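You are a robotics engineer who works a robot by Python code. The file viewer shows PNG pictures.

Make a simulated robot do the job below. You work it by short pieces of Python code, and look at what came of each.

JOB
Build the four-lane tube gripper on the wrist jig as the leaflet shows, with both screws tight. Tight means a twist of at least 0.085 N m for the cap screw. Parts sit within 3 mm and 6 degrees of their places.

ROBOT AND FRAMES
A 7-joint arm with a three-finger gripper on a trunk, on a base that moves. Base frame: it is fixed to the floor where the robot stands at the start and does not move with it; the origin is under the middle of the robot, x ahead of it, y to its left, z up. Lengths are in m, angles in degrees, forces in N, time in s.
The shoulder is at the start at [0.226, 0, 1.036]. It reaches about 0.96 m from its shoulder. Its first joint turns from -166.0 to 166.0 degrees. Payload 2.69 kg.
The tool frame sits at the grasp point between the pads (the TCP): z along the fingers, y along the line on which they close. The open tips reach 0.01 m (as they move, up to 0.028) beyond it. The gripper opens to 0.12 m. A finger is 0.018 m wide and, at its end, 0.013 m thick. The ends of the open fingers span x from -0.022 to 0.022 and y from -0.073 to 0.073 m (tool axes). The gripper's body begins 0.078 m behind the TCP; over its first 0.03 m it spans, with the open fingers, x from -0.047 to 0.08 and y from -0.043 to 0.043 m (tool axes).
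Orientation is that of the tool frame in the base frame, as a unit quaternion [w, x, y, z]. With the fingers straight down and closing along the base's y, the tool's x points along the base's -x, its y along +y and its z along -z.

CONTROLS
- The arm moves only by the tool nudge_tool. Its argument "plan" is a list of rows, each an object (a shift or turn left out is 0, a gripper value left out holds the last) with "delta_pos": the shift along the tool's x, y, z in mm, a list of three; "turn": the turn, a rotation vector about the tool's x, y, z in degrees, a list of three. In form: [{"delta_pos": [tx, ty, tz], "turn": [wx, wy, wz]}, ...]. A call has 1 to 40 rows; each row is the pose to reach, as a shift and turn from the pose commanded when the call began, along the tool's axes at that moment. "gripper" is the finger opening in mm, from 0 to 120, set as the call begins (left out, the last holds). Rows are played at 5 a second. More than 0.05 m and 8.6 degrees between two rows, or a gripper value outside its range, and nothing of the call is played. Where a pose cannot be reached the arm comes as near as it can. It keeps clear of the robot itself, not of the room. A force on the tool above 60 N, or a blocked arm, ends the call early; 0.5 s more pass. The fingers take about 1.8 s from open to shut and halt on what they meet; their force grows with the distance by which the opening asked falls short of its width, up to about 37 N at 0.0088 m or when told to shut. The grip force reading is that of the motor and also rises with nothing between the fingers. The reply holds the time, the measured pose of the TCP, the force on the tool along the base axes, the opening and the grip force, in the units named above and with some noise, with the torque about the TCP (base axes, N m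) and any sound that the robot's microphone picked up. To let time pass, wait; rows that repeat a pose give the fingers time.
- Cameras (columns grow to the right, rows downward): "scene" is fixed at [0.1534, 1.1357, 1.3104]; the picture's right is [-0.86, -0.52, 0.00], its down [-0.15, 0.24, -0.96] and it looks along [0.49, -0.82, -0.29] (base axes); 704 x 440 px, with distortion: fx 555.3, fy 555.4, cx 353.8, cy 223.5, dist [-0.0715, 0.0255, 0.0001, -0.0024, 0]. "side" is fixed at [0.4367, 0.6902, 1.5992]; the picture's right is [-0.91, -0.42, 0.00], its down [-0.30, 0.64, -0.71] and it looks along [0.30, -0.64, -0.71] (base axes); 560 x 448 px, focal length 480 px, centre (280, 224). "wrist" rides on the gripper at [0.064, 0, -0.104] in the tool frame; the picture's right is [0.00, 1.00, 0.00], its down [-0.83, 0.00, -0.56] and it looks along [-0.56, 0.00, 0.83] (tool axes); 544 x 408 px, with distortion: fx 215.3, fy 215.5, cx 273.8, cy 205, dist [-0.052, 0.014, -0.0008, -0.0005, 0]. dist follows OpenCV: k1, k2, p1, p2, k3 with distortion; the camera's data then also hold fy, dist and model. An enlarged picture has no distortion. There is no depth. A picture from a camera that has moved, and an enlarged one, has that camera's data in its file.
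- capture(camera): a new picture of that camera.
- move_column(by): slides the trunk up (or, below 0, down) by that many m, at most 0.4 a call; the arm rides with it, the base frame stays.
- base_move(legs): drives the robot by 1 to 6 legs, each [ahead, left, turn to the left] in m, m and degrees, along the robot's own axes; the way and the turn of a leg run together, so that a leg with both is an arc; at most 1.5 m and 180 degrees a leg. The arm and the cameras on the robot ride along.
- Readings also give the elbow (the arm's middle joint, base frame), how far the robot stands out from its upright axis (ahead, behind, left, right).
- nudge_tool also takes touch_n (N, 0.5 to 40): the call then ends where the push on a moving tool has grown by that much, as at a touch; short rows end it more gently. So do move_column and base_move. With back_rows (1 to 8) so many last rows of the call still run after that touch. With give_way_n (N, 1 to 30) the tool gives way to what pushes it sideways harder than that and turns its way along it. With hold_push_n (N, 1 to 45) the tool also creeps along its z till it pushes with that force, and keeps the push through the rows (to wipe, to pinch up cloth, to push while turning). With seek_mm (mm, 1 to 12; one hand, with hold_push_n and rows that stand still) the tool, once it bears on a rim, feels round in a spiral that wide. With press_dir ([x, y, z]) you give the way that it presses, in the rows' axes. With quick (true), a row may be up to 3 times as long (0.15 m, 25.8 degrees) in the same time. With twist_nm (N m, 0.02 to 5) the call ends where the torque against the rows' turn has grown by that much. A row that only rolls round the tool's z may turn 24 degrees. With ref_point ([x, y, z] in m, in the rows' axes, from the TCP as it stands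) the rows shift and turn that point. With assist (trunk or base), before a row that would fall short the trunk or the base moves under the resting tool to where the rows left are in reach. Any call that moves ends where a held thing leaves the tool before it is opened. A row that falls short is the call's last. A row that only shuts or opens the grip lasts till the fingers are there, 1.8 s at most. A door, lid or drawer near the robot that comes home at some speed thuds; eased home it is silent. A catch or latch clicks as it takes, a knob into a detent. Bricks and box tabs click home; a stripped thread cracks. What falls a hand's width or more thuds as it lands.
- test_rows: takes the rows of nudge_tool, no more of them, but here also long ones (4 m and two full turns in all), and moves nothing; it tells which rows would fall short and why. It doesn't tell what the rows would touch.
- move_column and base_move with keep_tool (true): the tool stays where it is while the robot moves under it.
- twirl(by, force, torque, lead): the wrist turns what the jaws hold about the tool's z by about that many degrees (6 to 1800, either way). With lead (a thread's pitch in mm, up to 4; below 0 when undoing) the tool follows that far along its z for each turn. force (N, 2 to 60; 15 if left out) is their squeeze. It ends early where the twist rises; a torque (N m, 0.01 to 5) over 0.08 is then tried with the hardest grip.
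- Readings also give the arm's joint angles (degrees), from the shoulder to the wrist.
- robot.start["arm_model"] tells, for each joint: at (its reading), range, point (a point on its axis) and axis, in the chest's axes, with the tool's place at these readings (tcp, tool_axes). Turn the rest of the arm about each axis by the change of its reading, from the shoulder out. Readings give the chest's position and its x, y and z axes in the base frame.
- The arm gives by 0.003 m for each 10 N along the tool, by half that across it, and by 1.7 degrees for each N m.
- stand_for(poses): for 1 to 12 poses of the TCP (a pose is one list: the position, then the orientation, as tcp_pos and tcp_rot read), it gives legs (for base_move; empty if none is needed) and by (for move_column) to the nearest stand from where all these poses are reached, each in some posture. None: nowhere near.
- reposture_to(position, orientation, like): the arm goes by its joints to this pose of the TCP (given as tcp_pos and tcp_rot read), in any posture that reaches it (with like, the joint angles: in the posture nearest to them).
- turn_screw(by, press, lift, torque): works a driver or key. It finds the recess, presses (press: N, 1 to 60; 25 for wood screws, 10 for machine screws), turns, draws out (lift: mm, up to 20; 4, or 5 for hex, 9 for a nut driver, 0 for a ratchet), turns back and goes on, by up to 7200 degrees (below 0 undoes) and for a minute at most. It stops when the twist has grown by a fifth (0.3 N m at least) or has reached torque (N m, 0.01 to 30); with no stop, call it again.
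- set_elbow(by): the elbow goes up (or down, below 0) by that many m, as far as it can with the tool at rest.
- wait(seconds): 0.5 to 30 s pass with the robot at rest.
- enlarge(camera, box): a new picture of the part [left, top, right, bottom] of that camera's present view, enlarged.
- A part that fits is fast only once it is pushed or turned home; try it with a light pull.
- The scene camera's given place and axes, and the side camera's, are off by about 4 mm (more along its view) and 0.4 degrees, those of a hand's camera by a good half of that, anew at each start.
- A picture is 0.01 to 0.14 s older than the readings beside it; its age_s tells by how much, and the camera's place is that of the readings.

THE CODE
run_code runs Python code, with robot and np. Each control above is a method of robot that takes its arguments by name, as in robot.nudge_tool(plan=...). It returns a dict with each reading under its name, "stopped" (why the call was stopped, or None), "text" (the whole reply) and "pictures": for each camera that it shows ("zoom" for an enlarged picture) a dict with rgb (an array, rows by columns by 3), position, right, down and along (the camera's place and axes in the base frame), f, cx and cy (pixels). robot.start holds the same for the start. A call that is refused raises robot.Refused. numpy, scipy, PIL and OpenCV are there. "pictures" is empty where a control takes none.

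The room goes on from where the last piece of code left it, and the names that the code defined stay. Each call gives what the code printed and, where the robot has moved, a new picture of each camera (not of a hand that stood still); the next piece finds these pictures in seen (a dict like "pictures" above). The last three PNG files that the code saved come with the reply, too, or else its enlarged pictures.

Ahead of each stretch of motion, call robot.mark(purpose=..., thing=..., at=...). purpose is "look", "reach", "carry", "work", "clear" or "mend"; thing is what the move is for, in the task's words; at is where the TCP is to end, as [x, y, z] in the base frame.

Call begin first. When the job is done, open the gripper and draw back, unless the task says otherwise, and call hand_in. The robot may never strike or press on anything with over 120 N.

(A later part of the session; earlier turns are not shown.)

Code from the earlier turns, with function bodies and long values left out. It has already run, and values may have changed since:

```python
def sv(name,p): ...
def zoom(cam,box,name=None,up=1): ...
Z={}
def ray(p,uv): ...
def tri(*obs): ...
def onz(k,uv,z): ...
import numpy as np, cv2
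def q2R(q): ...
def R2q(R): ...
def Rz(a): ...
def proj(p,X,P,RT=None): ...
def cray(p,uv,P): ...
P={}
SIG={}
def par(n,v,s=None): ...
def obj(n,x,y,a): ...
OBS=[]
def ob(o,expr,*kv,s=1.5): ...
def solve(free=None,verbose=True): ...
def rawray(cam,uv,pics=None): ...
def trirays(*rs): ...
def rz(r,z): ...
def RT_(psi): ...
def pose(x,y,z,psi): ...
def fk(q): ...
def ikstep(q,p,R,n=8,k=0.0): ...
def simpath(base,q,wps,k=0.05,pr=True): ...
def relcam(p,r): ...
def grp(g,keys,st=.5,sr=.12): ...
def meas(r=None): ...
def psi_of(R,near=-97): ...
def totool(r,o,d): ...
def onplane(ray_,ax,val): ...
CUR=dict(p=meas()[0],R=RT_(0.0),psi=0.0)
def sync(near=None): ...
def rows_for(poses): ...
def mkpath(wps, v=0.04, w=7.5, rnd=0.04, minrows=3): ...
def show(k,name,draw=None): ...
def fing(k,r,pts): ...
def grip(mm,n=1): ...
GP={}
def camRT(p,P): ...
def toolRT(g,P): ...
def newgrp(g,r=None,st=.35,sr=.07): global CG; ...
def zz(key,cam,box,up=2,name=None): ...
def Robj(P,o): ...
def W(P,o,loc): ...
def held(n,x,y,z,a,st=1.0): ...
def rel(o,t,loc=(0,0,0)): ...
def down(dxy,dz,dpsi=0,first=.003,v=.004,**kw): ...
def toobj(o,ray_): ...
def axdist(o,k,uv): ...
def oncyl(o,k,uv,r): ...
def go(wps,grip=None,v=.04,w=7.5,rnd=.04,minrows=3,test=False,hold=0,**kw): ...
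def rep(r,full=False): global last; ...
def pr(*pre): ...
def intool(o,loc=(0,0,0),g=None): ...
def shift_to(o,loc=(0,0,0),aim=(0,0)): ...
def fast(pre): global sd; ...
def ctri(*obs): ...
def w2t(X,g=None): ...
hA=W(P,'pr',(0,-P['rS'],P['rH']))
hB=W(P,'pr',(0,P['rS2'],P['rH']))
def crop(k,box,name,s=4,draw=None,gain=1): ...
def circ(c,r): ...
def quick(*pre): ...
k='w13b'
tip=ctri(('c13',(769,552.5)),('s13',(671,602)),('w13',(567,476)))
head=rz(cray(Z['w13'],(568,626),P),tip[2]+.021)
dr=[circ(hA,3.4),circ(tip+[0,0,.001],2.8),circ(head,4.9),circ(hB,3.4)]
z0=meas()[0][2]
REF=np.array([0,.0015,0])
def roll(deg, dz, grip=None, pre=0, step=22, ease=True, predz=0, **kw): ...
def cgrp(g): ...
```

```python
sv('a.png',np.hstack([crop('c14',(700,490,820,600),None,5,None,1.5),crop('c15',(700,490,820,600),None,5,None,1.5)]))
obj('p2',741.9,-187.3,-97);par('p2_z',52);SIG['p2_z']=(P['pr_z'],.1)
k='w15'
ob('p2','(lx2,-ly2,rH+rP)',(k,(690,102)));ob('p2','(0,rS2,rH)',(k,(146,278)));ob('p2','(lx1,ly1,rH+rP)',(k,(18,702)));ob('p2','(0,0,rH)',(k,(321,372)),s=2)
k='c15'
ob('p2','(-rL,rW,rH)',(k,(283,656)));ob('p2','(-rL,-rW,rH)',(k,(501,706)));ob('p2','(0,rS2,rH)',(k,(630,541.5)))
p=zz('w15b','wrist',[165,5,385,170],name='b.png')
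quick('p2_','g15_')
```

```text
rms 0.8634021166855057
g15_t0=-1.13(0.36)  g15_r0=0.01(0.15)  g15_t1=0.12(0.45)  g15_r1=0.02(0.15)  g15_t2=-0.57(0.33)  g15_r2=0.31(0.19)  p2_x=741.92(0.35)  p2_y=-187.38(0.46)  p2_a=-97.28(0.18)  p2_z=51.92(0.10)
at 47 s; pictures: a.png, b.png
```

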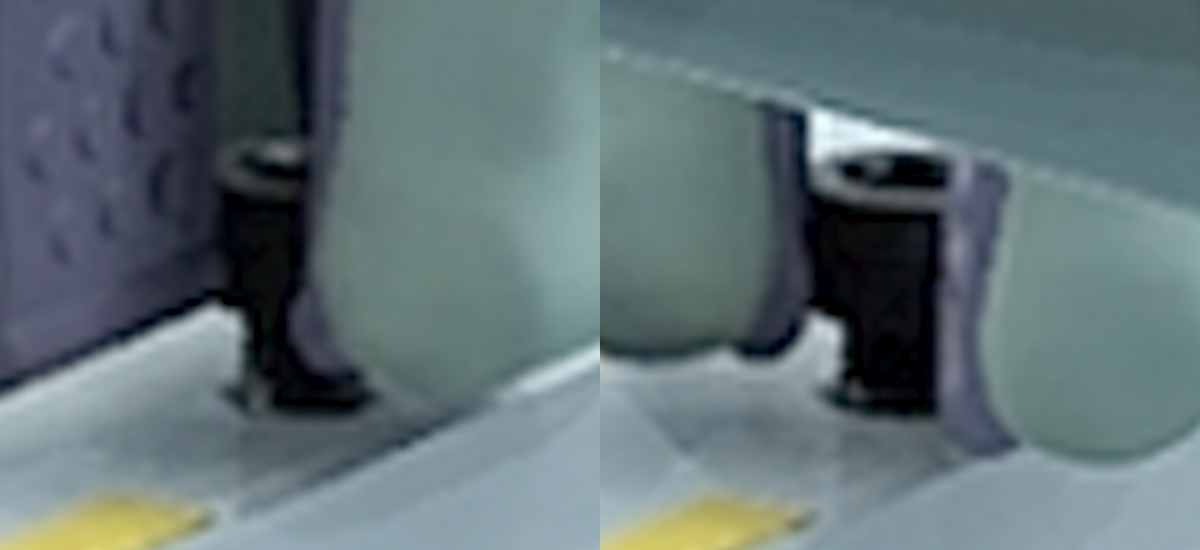

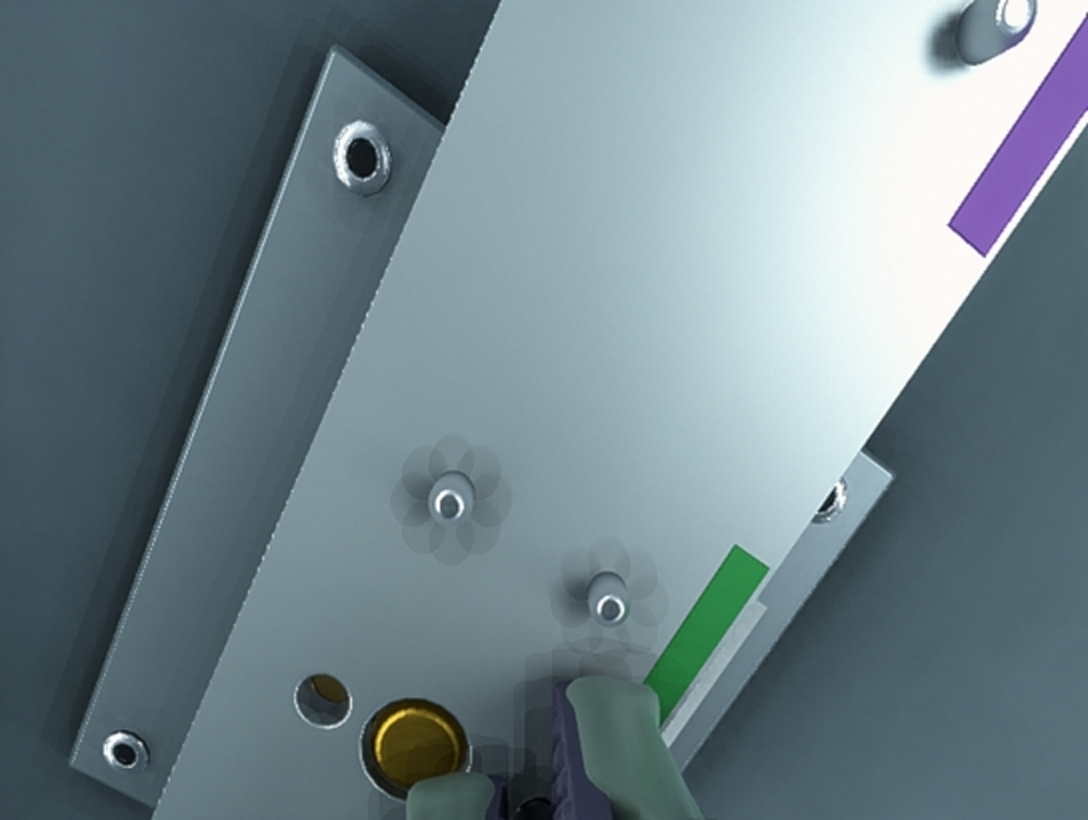

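```python
def roll(deg,dz,grip=None,pre=0,step=23,dxy=(0,0),**kw):
    n=int(np.ceil(abs(deg)/step))+1
    sp=np.ones(n)
    if n>2: sp[0]=sp[-1]=.5
    s=np.cumsum(sp)/sp.sum()
    dw=np.array([dxy[0],dxy[1],-dz]);dt=CUR['R'].T@dw
    rows=[dict(delta_pos=[0,0,0],turn=[0,0,0])]*pre+[dict(delta_pos=[round(float(v),3) for v in dt*a],turn=[0,0,round(deg*a,2)]) for a in s]
    if grip is not None: kw['gripper']=grip
    c=CUR['p']+CUR['R']@REF;psi0=CUR['psi']
    r=robot.nudge_tool(plan=rows,ref_point=[float(v) for v in REF],**kw)
    a=1.;CUR['psi']=psi0-deg
    if r['stopped']:
        dq=r['joint angles'][6]-last['joint angles'][6];ps=psi_of(q2R(r['tcp_rot']),psi0-dq);a=(psi0-ps)/deg;CUR['psi']=ps
    rep(r)
    CUR['R']=RT_(CUR['psi']);CUR['p']=c-CUR['R']@REF+dw*a*1e-3
    print('  turned %.1f cmd'%(deg*a),CUR['p'],'meas-cmd',(meas()[0]-CUR['p'])*1e3)
    return r
r=roll(-270,-1.4,grip=12.5,pre=2,dxy=(-.3,.1))
cgrp('g16');p=zz('c16','scene',[400,205,450,245],name='b.png');p=zz('w16','wrist',[213,115,333,205],name='a.png')
r=roll(245,.68,grip=4,pre=3,twist_nm=.08)
cgrp('g17');p=zz('w17','wrist',[213,115,333,205],name='c.png')
```

```text
t 51.5 pos [ 0.7225 -0.1864  0.9073] psi 23.18 zaxis [-0.0004  0.002 ] F [0.8, -0.6, -0.6] T [0.01, 0.01, 0.05] open 0.012 gf 0.1 
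  q [-8.3, 108.5, 88.2, 105.3, -108.5, -86.9, -119.9] elbow [0.7341, 0.1745, 1.1498]
  turned -270.0 cmd [ 0.7235 -0.1861  0.9082] meas-cmd [-1.0035 -0.3434 -0.869 ]
t 55.1 pos [ 0.7229 -0.1846  0.9067] psi -222.09 zaxis [-0.0063  0.0003] F [-1.1, -0.4, -0.1] T [0.0, 0.05, 0.0] open 0.0071 gf 9.4 
  q [-7.0, 95.0, 77.7, 105.4, -98.7, -100.4, 122.3] elbow [0.7496, 0.1695, 1.0712]
  turned 245.0 cmd [ 0.7239 -0.1836  0.9075] meas-cmd [-1.021  -1.0389 -0.789 ]
at 55 s; pictures: scene, wrist, side, b.png, a.png, c.png
```

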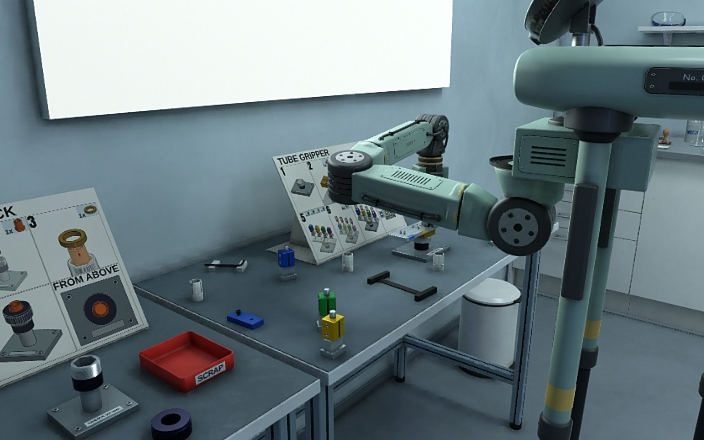

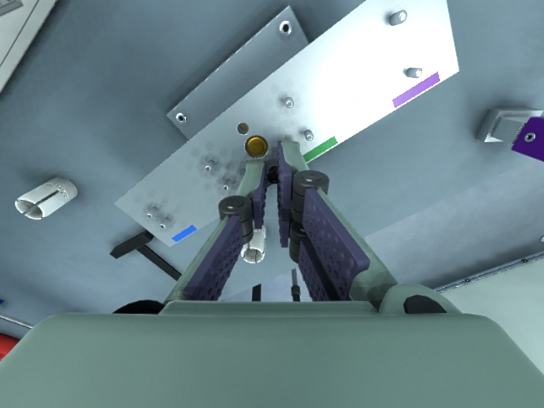

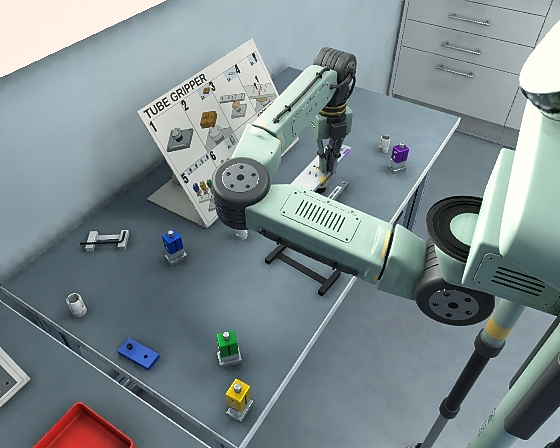

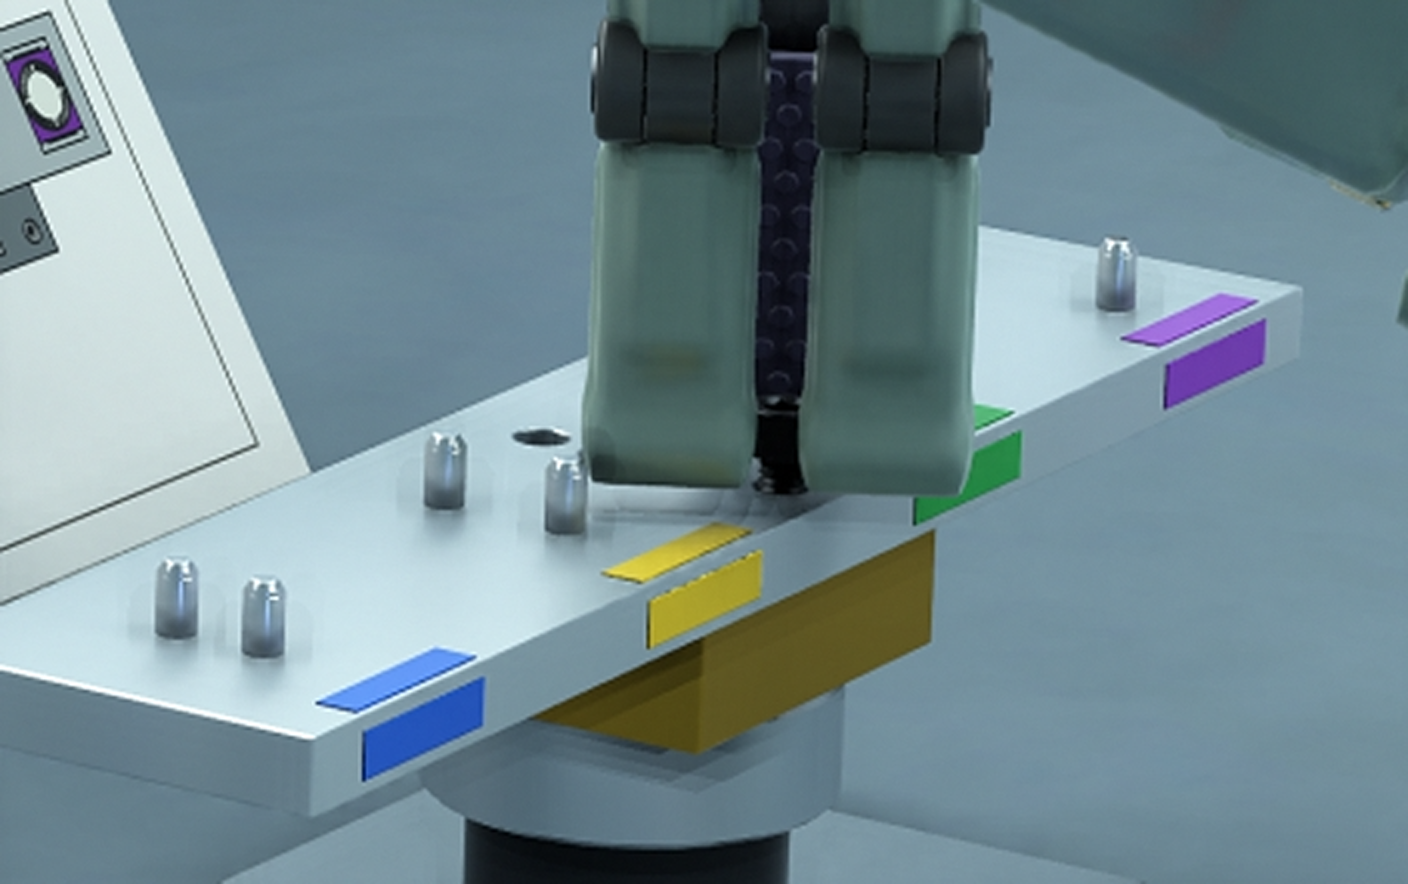

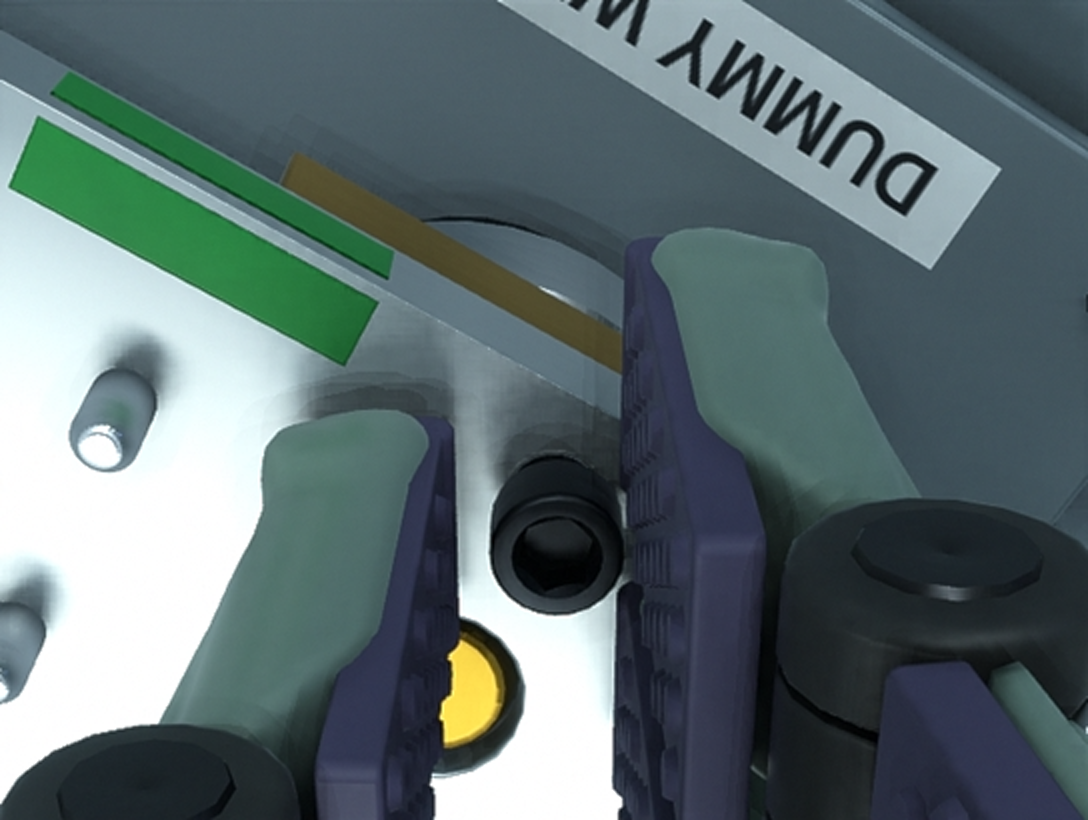

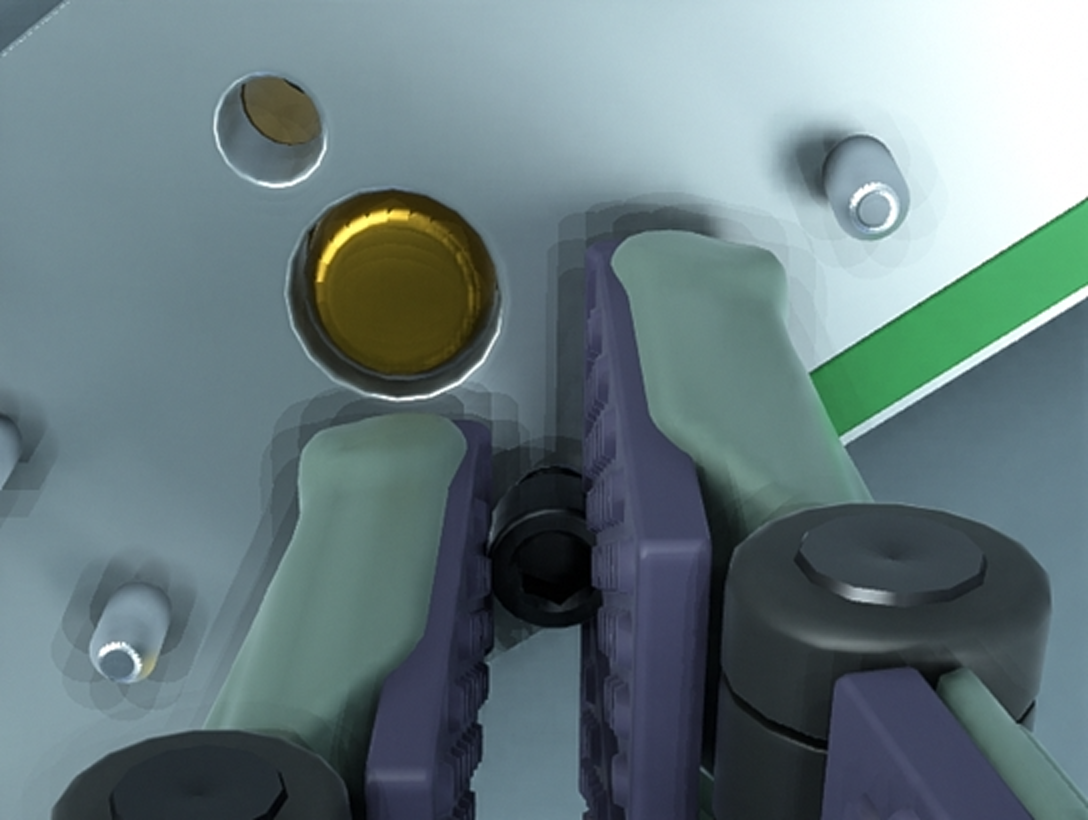

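```python
k='w15b'
ob('p2','(lx2,ly2,rH+rP)',(k,(449,505)));ob('p2','(lx3,-ly3,rH+rP)',(k,(1015,13)),s=2)
ob('jig','(jL-jS,jW-jS,jSz)',(k,(361,157)));ob('jig','(-jL+jS,jW-jS,jSz)',(k,(124,752)));ob('jig','(jL,-jW,jH)',(k,(895,478)),s=2)
k='w17'
ob('p2','(lx2,-ly2,rH+rP)',(k,(874,208)));ob('p2','(0,rS2,rH)',(k,(271,130)));ob('p2','(lx1,-ly1,rH+rP)',(k,(119,664)));ob('p2','(0,0,rH)',(k,(394,294)),s=2)
quick('p2_','g15_','g17_')
def headz(k,uv,loc,o='p2'):
    a,d=toobj(o,cray(Z[k],uv,P));a=a-np.array([loc[0],loc[1],P['rH']]);s=-(a[:2]@d[:2])/(d[:2]@d[:2]);return a+s*d
bartop=W(P,'p2',(0,0,P['rH']))[2]
for g in ['g15','g17']: print(g,'tcp over bar',(toolRT(g,P)[0][2]-bartop)*1e3)
print(headz('w15',(557,571),(0,-20)),headz('w17',(556,570),(0,-20)),headz('c15',(757,524.5),(0,-20)))
```

```text
rms 0.7049345043660455
g15_t0=-0.96(0.22)  g15_r0=-0.08(0.12)  g15_t1=0.15(0.23)  g15_r1=0.10(0.13)  g15_t2=-0.31(0.19)  g15_r2=0.88(0.11)  p2_x=742.09(0.17)  p2_y=-187.11(0.19)  p2_a=-97.03(0.10)  p2_z=51.96(0.09)  g17_t0=-0.59(0.20)  g17_r0=-0.04(0.15)  g17_t1=-0.08(0.21)  g17_r1=0.03(0.15)  g17_t2=-1.60(0.31)  g17_r2=0.03(0.12)
g15 tcp over bar 31.092145939781712
g17 tcp over bar 30.521475489694083
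[ 0.0809 -0.1303 11.5043] [ 0.0753 -0.0512 10.5182] [-0.4466  0.7625 10.491 ]
at 55 s; pictures: none, as the robot has not moved
```

```python
for i in range(4):
    r=roll(-245,-.25,grip=12.5,pre=2,dxy=(-.4,0) if i==0 else (0,0))
    if r['stopped']: break
    r=roll(245,.68,grip=4,pre=3,twist_nm=.08)
    if r['stopped']: break
cgrp('g18');p=zz('c18','scene',[400,205,450,245],name='b.png');p=zz('w18','wrist',[213,115,333,205],name='a.png')
```

```text
t 58.6 pos [ 0.7222 -0.1861  0.9073] psi 23.07 zaxis [-0.0059 -0.0012] F [-0.4, -0.2, -0.4] T [-0.01, -0.01, -0.02] open 0.0122 gf 0.1 
  q [-8.4, 107.6, 87.6, 105.5, -107.8, -87.6, -120.2] elbow [0.7358, 0.1763, 1.1457]
  turned -245.0 cmd [ 0.7231 -0.1861  0.9077] meas-cmd [-0.9035 -0.0434 -0.439 ]
t 62.3 pos [ 0.7223 -0.1832  0.9047] psi -222.09 zaxis [-0.0037  0.0014] F [-0.9, 0.2, 1.0] T [0.02, 0.0, 0.0] open 0.0068 gf 11.9 
  q [-7.0, 94.8, 78.0, 105.7, -98.2, -100.2, 122.2] elbow [0.7493, 0.1698, 1.0724]
  turned 245.0 cmd [ 0.7235 -0.1836  0.9071] meas-cmd [-1.221   0.3611 -2.359 ]
t 65.8 pos [ 0.7225 -0.1868  0.9063] psi 23.07 zaxis [-0.0028  0.0035] F [0.3, -0.5, -0.1] T [-0.01, -0.02, -0.02] open 0.0121 gf 0.1 
  q [-8.3, 107.1, 87.0, 105.4, -107.4, -88.4, -120.4] elbow [0.7323, 0.1748, 1.1418]
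  turned -245.0 cmd [ 0.7231 -0.1861  0.9073] meas-cmd [-0.6035 -0.7434 -1.009 ]
t 69.4 pos [ 0.7223 -0.1832  0.9061] psi -222.20 zaxis [-0.0037  0.0014] F [-0.3, 1.9, 3.6] T [0.12, 0.02, 0.0] open 0.0058 gf 10.9 
  q [-7.0, 94.1, 77.6, 105.9, -97.5, -100.7, 122.2] elbow [0.7511, 0.1691, 1.0702]
  turned 245.0 cmd [ 0.7235 -0.1836  0.9066] meas-cmd [-1.221   0.3611 -0.529 ]
t 72.9 pos [ 0.722  -0.1861  0.9056] psi 23.07 zaxis [-0.0008  0.0039] F [0.0, 0.3, -0.5] T [0.01, -0.02, -0.01] open 0.0121 gf 0.1 
  q [-8.2, 109.3, 88.9, 105.4, -109.1, -86.2, -119.8] elbow [0.7288, 0.1719, 1.1569]
  turned -245.0 cmd [ 0.7231 -0.1861  0.9069] meas-cmd [-1.1035 -0.0434 -1.279 ]
t 76.6 pos [ 0.7216 -0.1834  0.9062] psi -222.09 zaxis [0.0007 0.0019] F [-1.6, -0.1, 1.8] T [0.02, -0.02, 0.02] open 0.0061 gf 7.0 
  q [-7.2, 95.4, 78.9, 106.1, -98.3, -99.2, 122.1] elbow [0.7512, 0.1715, 1.0784]
  turned 245.0 cmd [ 0.7235 -0.1836  0.9062] meas-cmd [-1.921   0.1611  0.001 ]
t 80.1 pos [ 0.7223 -0.1857  0.9048] psi 23.18 zaxis [-0.002  -0.0004] F [0.9, 0.2, -0.1] T [0.01, 0.0, 0.02] open 0.0118 gf 0.1 
  q [-8.4, 108.5, 88.5, 105.6, -108.3, -86.5, -120.1] elbow [0.7323, 0.1762, 1.1526]
  turned -245.0 cmd [ 0.7231 -0.1861  0.9064] meas-cmd [-0.8035  0.3566 -1.649 ]
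t 84.2 pos [ 0.7224 -0.184   0.9054] psi -222.35 zaxis [-0.0007 -0.0019] F [-1.3, -0.4, -0.6] T [0.0, -0.02, 0.03] open 0.0054 gf 6.9 
  q [-7.3, 95.1, 78.1, 106.1, -98.2, -99.8, 122.2] elbow [0.7503, 0.1718, 1.0705]
  turned 245.0 cmd [ 0.7235 -0.1836  0.9058] meas-cmd [-1.121  -0.4389 -0.369 ]
at 84 s; pictures: scene, wrist, side, b.png, a.png
```

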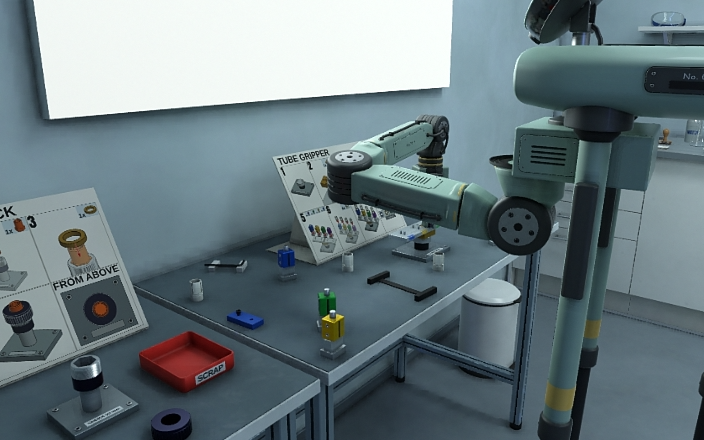

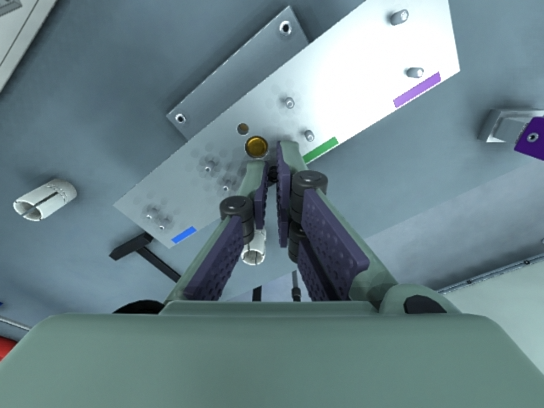

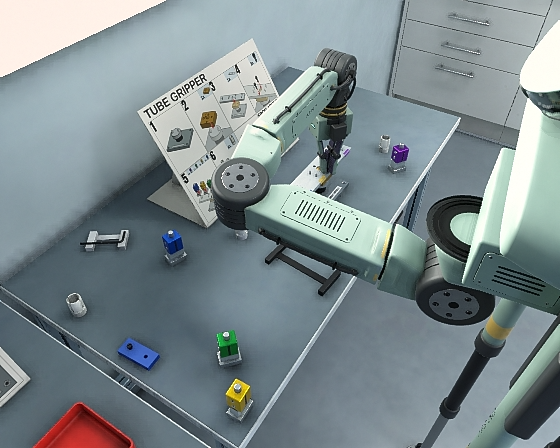

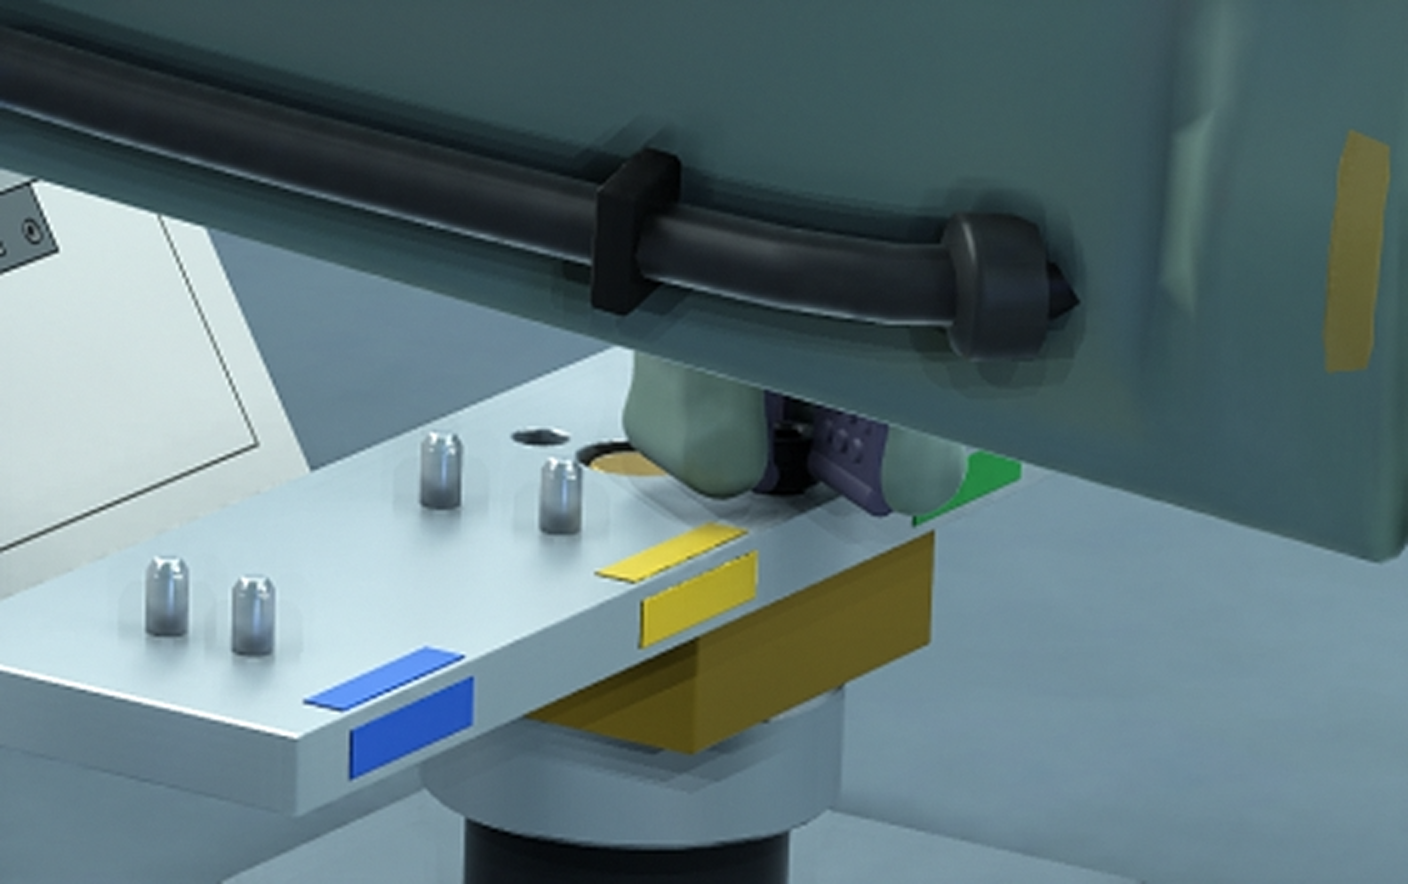

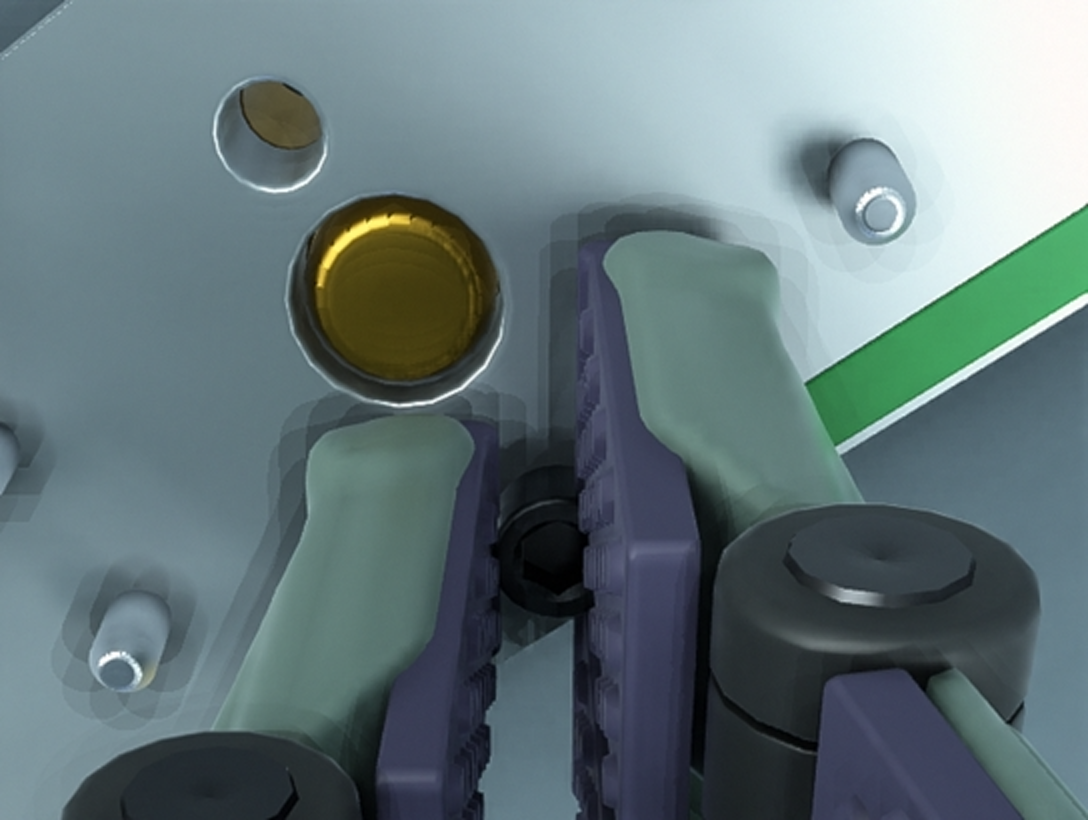

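```python
r=roll(-245,0.1,grip=12.5,pre=2)
cgrp('g19');p=zz('w19','wrist',[213,115,333,205],name='c.png')
r=roll(245,.68,grip=3,pre=3,twist_nm=.08)
cgrp('g20');p=zz('c20','scene',[400,205,450,245],name='b.png');p=zz('w20','wrist',[213,115,333,205],name='a.png')
```

```text
t 87.6 pos [ 0.7234 -0.1849  0.9047] psi 23.07 zaxis [-0.0004  0.002 ] F [-0.7, 0.8, 0.1] T [-0.01, 0.0, 0.03] open 0.012 gf 0.1 
  q [-8.4, 108.4, 88.2, 105.5, -108.3, -86.8, -120.0] elbow [0.7312, 0.1755, 1.1511]
  turned -245.0 cmd [ 0.7231 -0.1861  0.9057] meas-cmd [ 0.2965  1.1566 -0.969 ]
t 91.2 pos [ 0.7232 -0.1833  0.905 ] psi -222.09 zaxis [0.0014 0.0037] F [-0.2, 0.0, 3.0] T [-0.03, 0.01, 0.06] open 0.0051 gf 14.0 
  q [-7.0, 94.8, 78.5, 106.0, -97.9, -99.9, 122.0] elbow [0.7503, 0.1689, 1.0745]
  turned 245.0 cmd [ 0.7235 -0.1836  0.905 ] meas-cmd [-0.321   0.2611  0.011 ]
at 91 s; pictures: scene, wrist, side, c.png, b.png, a.png
```

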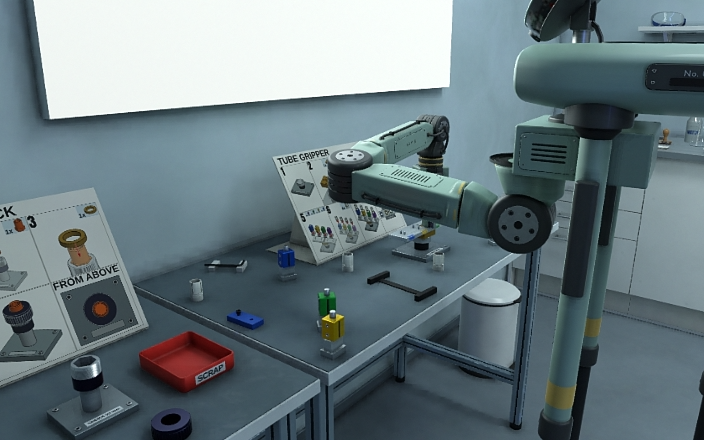

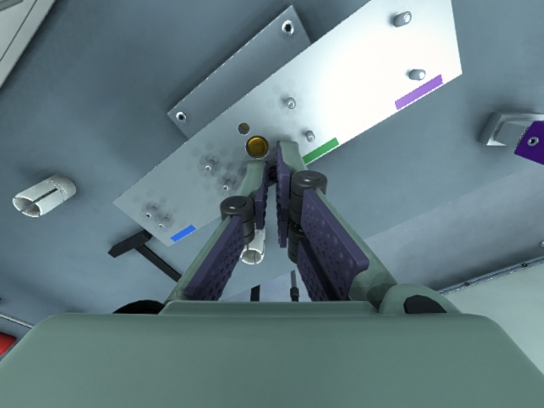

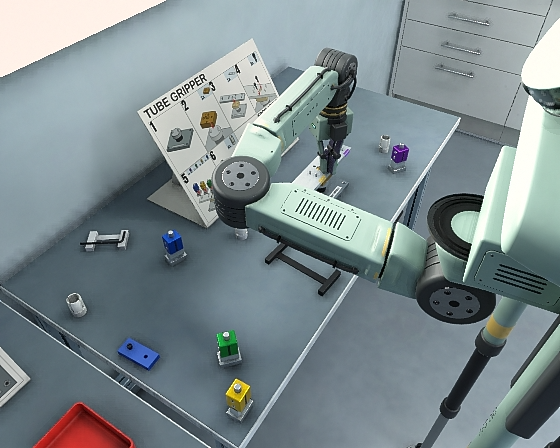

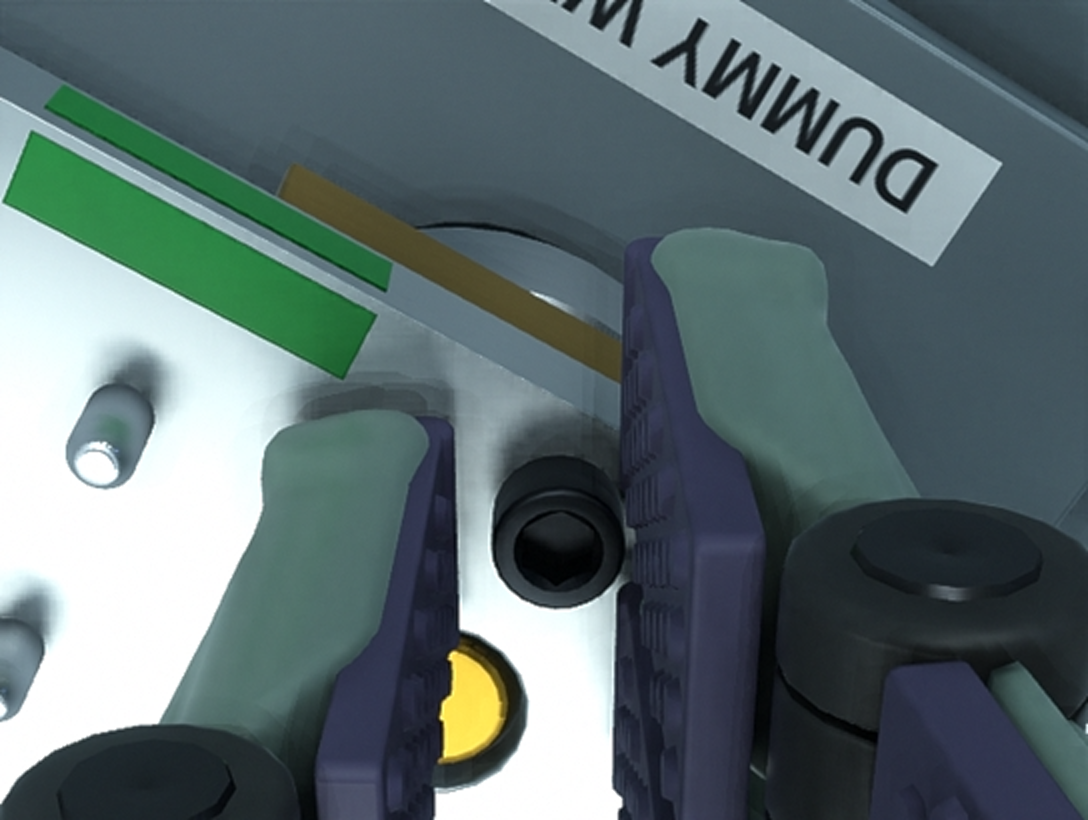

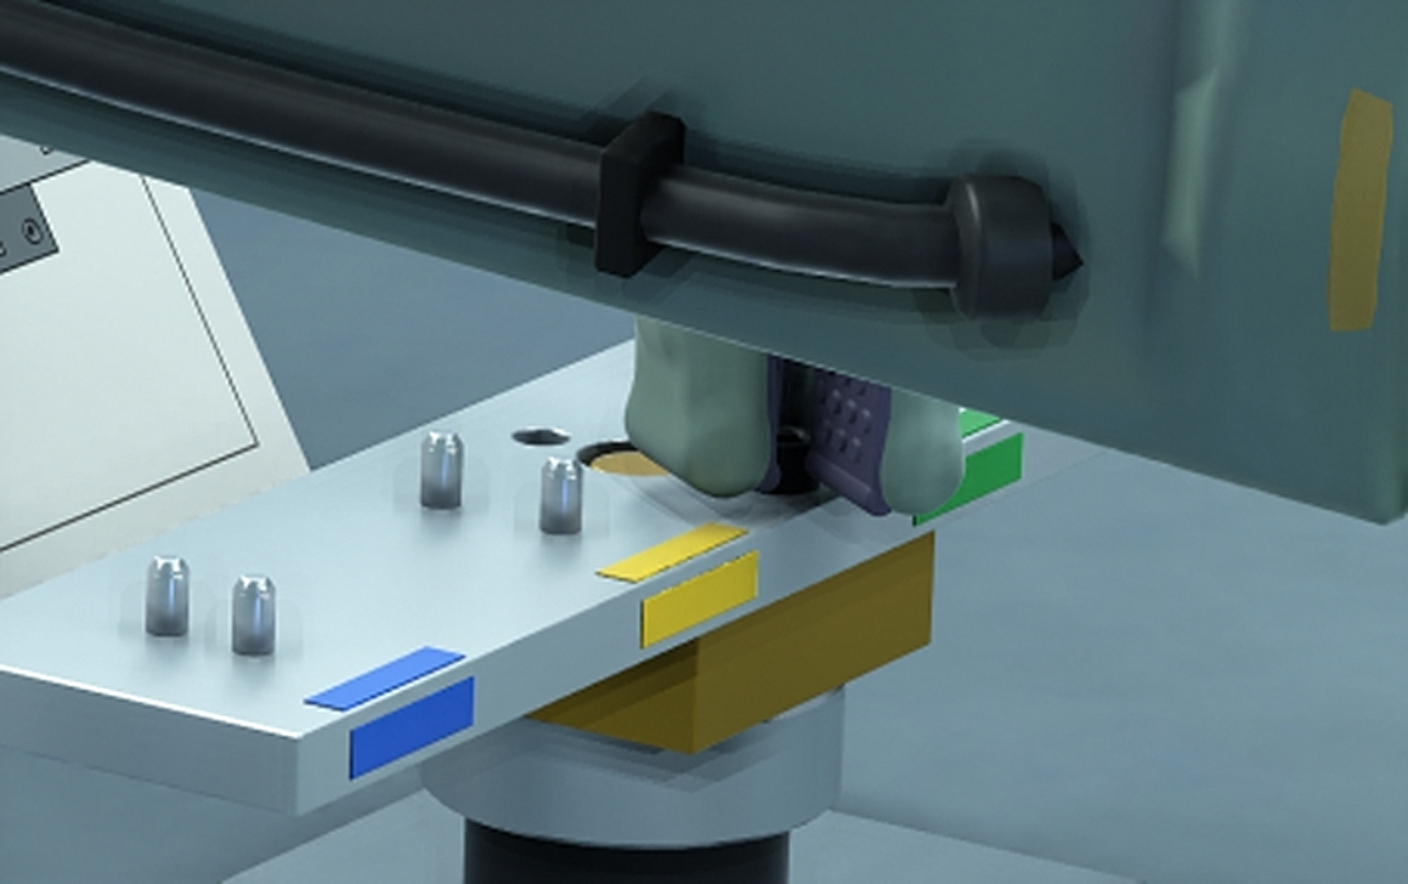

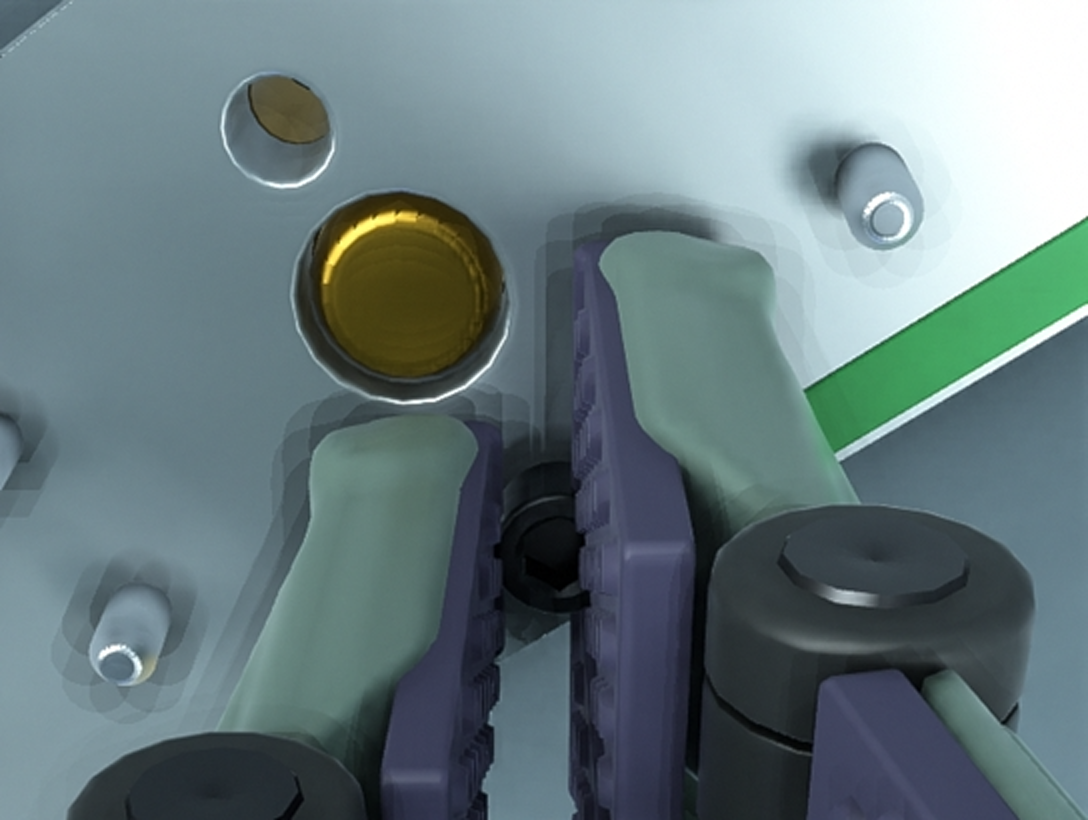

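```python
obj('p3',742,-187.2,-97.6);par('p3_z',52);SIG['p3_z']=(P['pr_z'],.1)
k='w18'
ob('p3','(lx2,-ly2,rH+rP)',(k,(881,213)));ob('p3','(0,rS2,rH)',(k,(271,135)));ob('p3','(lx1,-ly1,rH+rP)',(k,(118,672)));ob('p3','(0,0,rH)',(k,(396,301)),s=2)
k='w20'
ob('p3','(lx2,-ly2,rH+rP)',(k,(888,219)));ob('p3','(0,rS2,rH)',(k,(278,130)));ob('p3','(lx1,-ly1,rH+rP)',(k,(119,665)));ob('p3','(0,0,rH)',(k,(401,297)),s=2)
k='c20'
ob('p3','(-rL,-rW,rH)',(k,(300,738)),s=2.5);ob('p3','(0,rS2,rH)',(k,(541,436)),s=2.5);ob('p3','(lx0,ly0,rH+rP)',(k,(167,560)),s=3);ob('p3','(lx0,-ly0,rH+rP)',(k,(253,578)),s=3)
p=zz('w20b','wrist',[155,0,475,150],name='a.png')
quick('p3_','g18_','g20_')
for g in ['g18','g20']: print(g,'tcp over bar',(toolRT(g,P)[0][2]-bartop)*1e3)
print(headz('c20',(784,436),(0,-20),'p3'),headz('w20',(562,556),(0,-20),'p3'))
hA=W(P,'p3',(0,-P['rS'],P['rH']))
crop('c20',(680,380,920,540),'b.png',5,[circ(hA,5),circ(hA+[0,0,.006],5)],1.6)
```

```text
rms 0.5877122545340633
g18_t0=-0.31(0.25)  g18_r0=-0.08(0.15)  g18_t1=-0.11(0.34)  g18_r1=0.03(0.15)  g18_t2=-1.33(0.30)  g18_r2=-0.14(0.14)  g20_t0=-0.23(0.25)  g20_r0=0.08(0.15)  g20_t1=0.01(0.34)  g20_r1=0.02(0.15)  g20_t2=-0.46(0.29)  g20_r2=0.41(0.17)  p3_x=741.88(0.24)  p3_y=-187.44(0.34)  p3_a=-97.33(0.13)  p3_z=51.98(0.09)
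g18 tcp over bar 29.07434423619859
g20 tcp over bar 29.161267993877637
[ 0.1732 -0.2928  6.6351] [ 0.1307 -0.086   7.0838]
at 91 s; pictures: a.png, b.png
```

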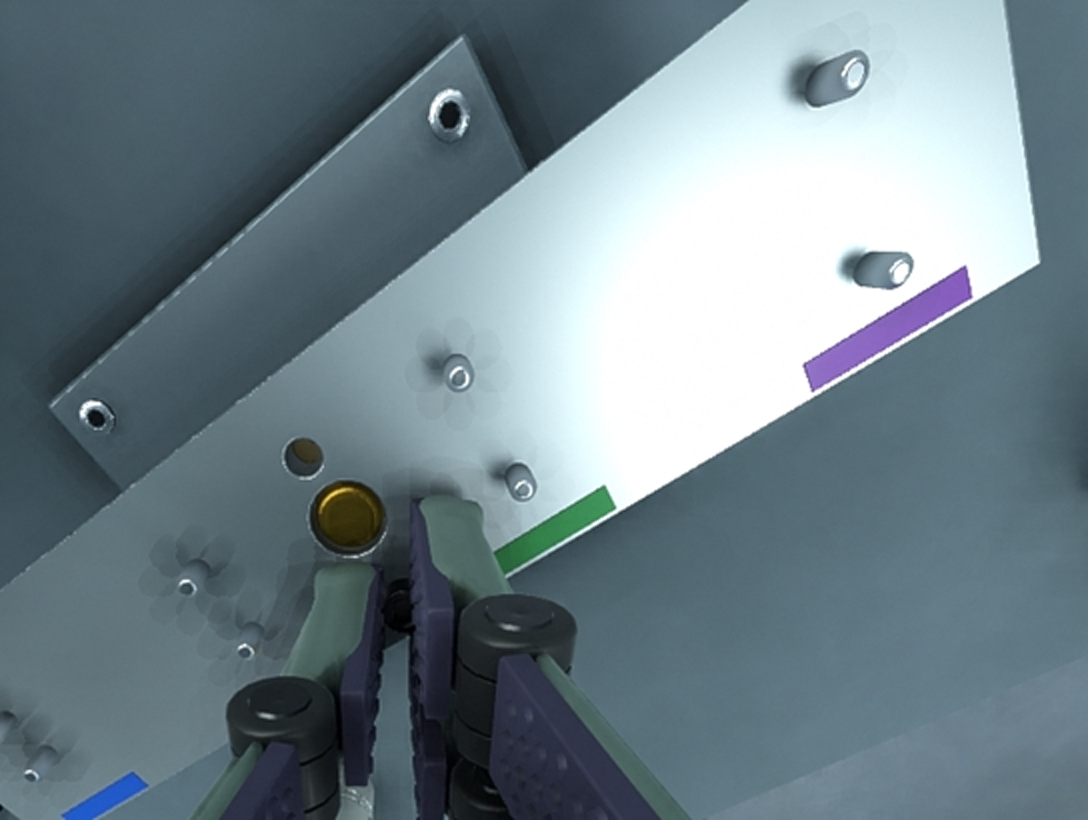

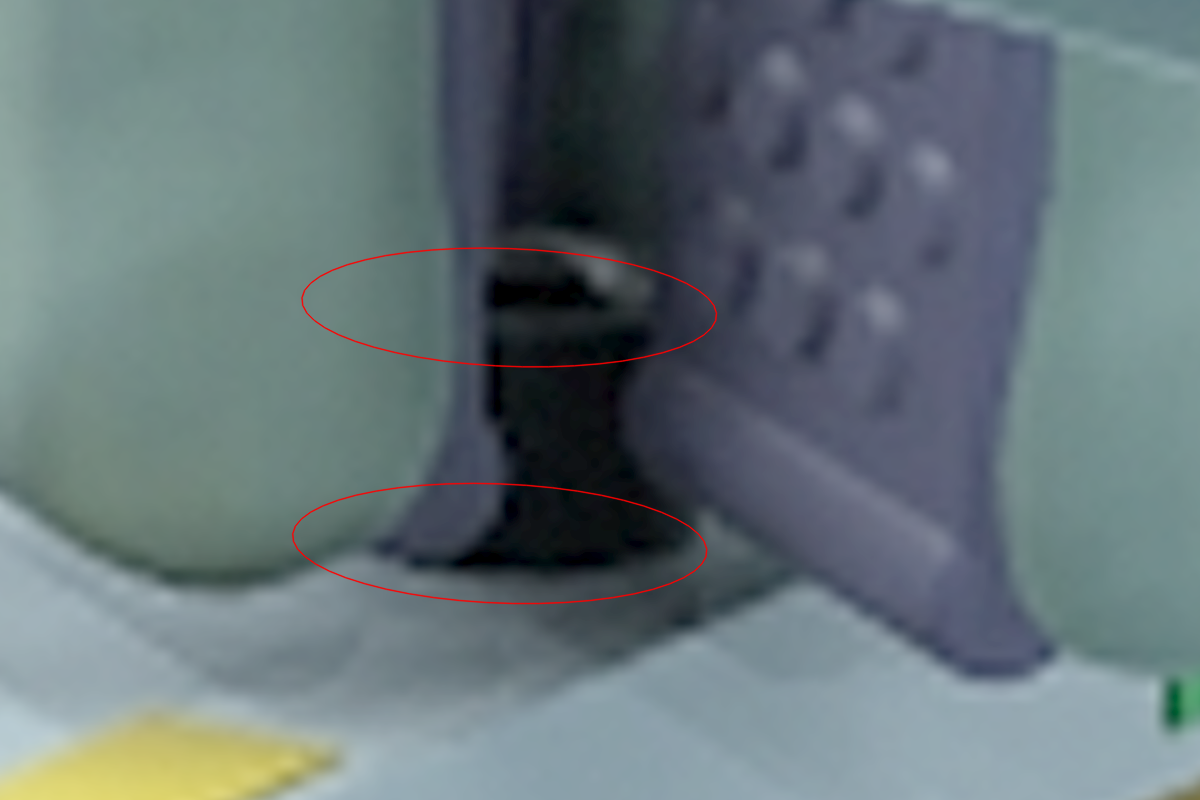

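```python
r=roll(-265,0.6,grip=12.5,pre=2)
r=roll(290,.55,grip=2,pre=3,step=16,twist_nm=.13)
cgrp('g21');p=zz('c21','scene',[400,205,450,245]);p=zz('w21','wrist',[213,115,333,205],name='a.png')
crop('c21',(680,380,920,540),'b.png',5,[circ(hA,5),circ(hA+[0,0,.006],5)],1.6);
```

```text
t 94.8 pos [ 0.7244 -0.1863  0.9042] psi 43.18 zaxis [-0.0026  0.0011] F [0.1, -0.7, 0.8] T [-0.01, 0.02, 0.01] open 0.0122 gf 0.0 
  q [-8.4, 109.4, 88.9, 105.3, -109.1, -86.0, -139.7] elbow [0.7298, 0.1762, 1.1517]
  turned -265.0 cmd [ 0.7235 -0.1858  0.9044] meas-cmd [ 0.8596 -0.5272 -0.189 ]
t 101.0 pos [ 0.7236 -0.1835  0.9025] psi -246.84 zaxis [-0.0017  0.0011] F [-0.2, 0.1, 1.1] T [-0.02, 0.01, 0.11] open 0.0052 gf 35.7 
  q [-6.9, 94.6, 77.5, 105.7, -98.0, -100.8, 146.8] elbow [0.75, 0.169, 1.0683]
  turned 290.0 cmd [ 0.7239 -0.1841  0.9038] meas-cmd [-0.2981  0.5897 -1.339 ]
at 101 s; pictures: scene, wrist, side, a.png, b.png
```

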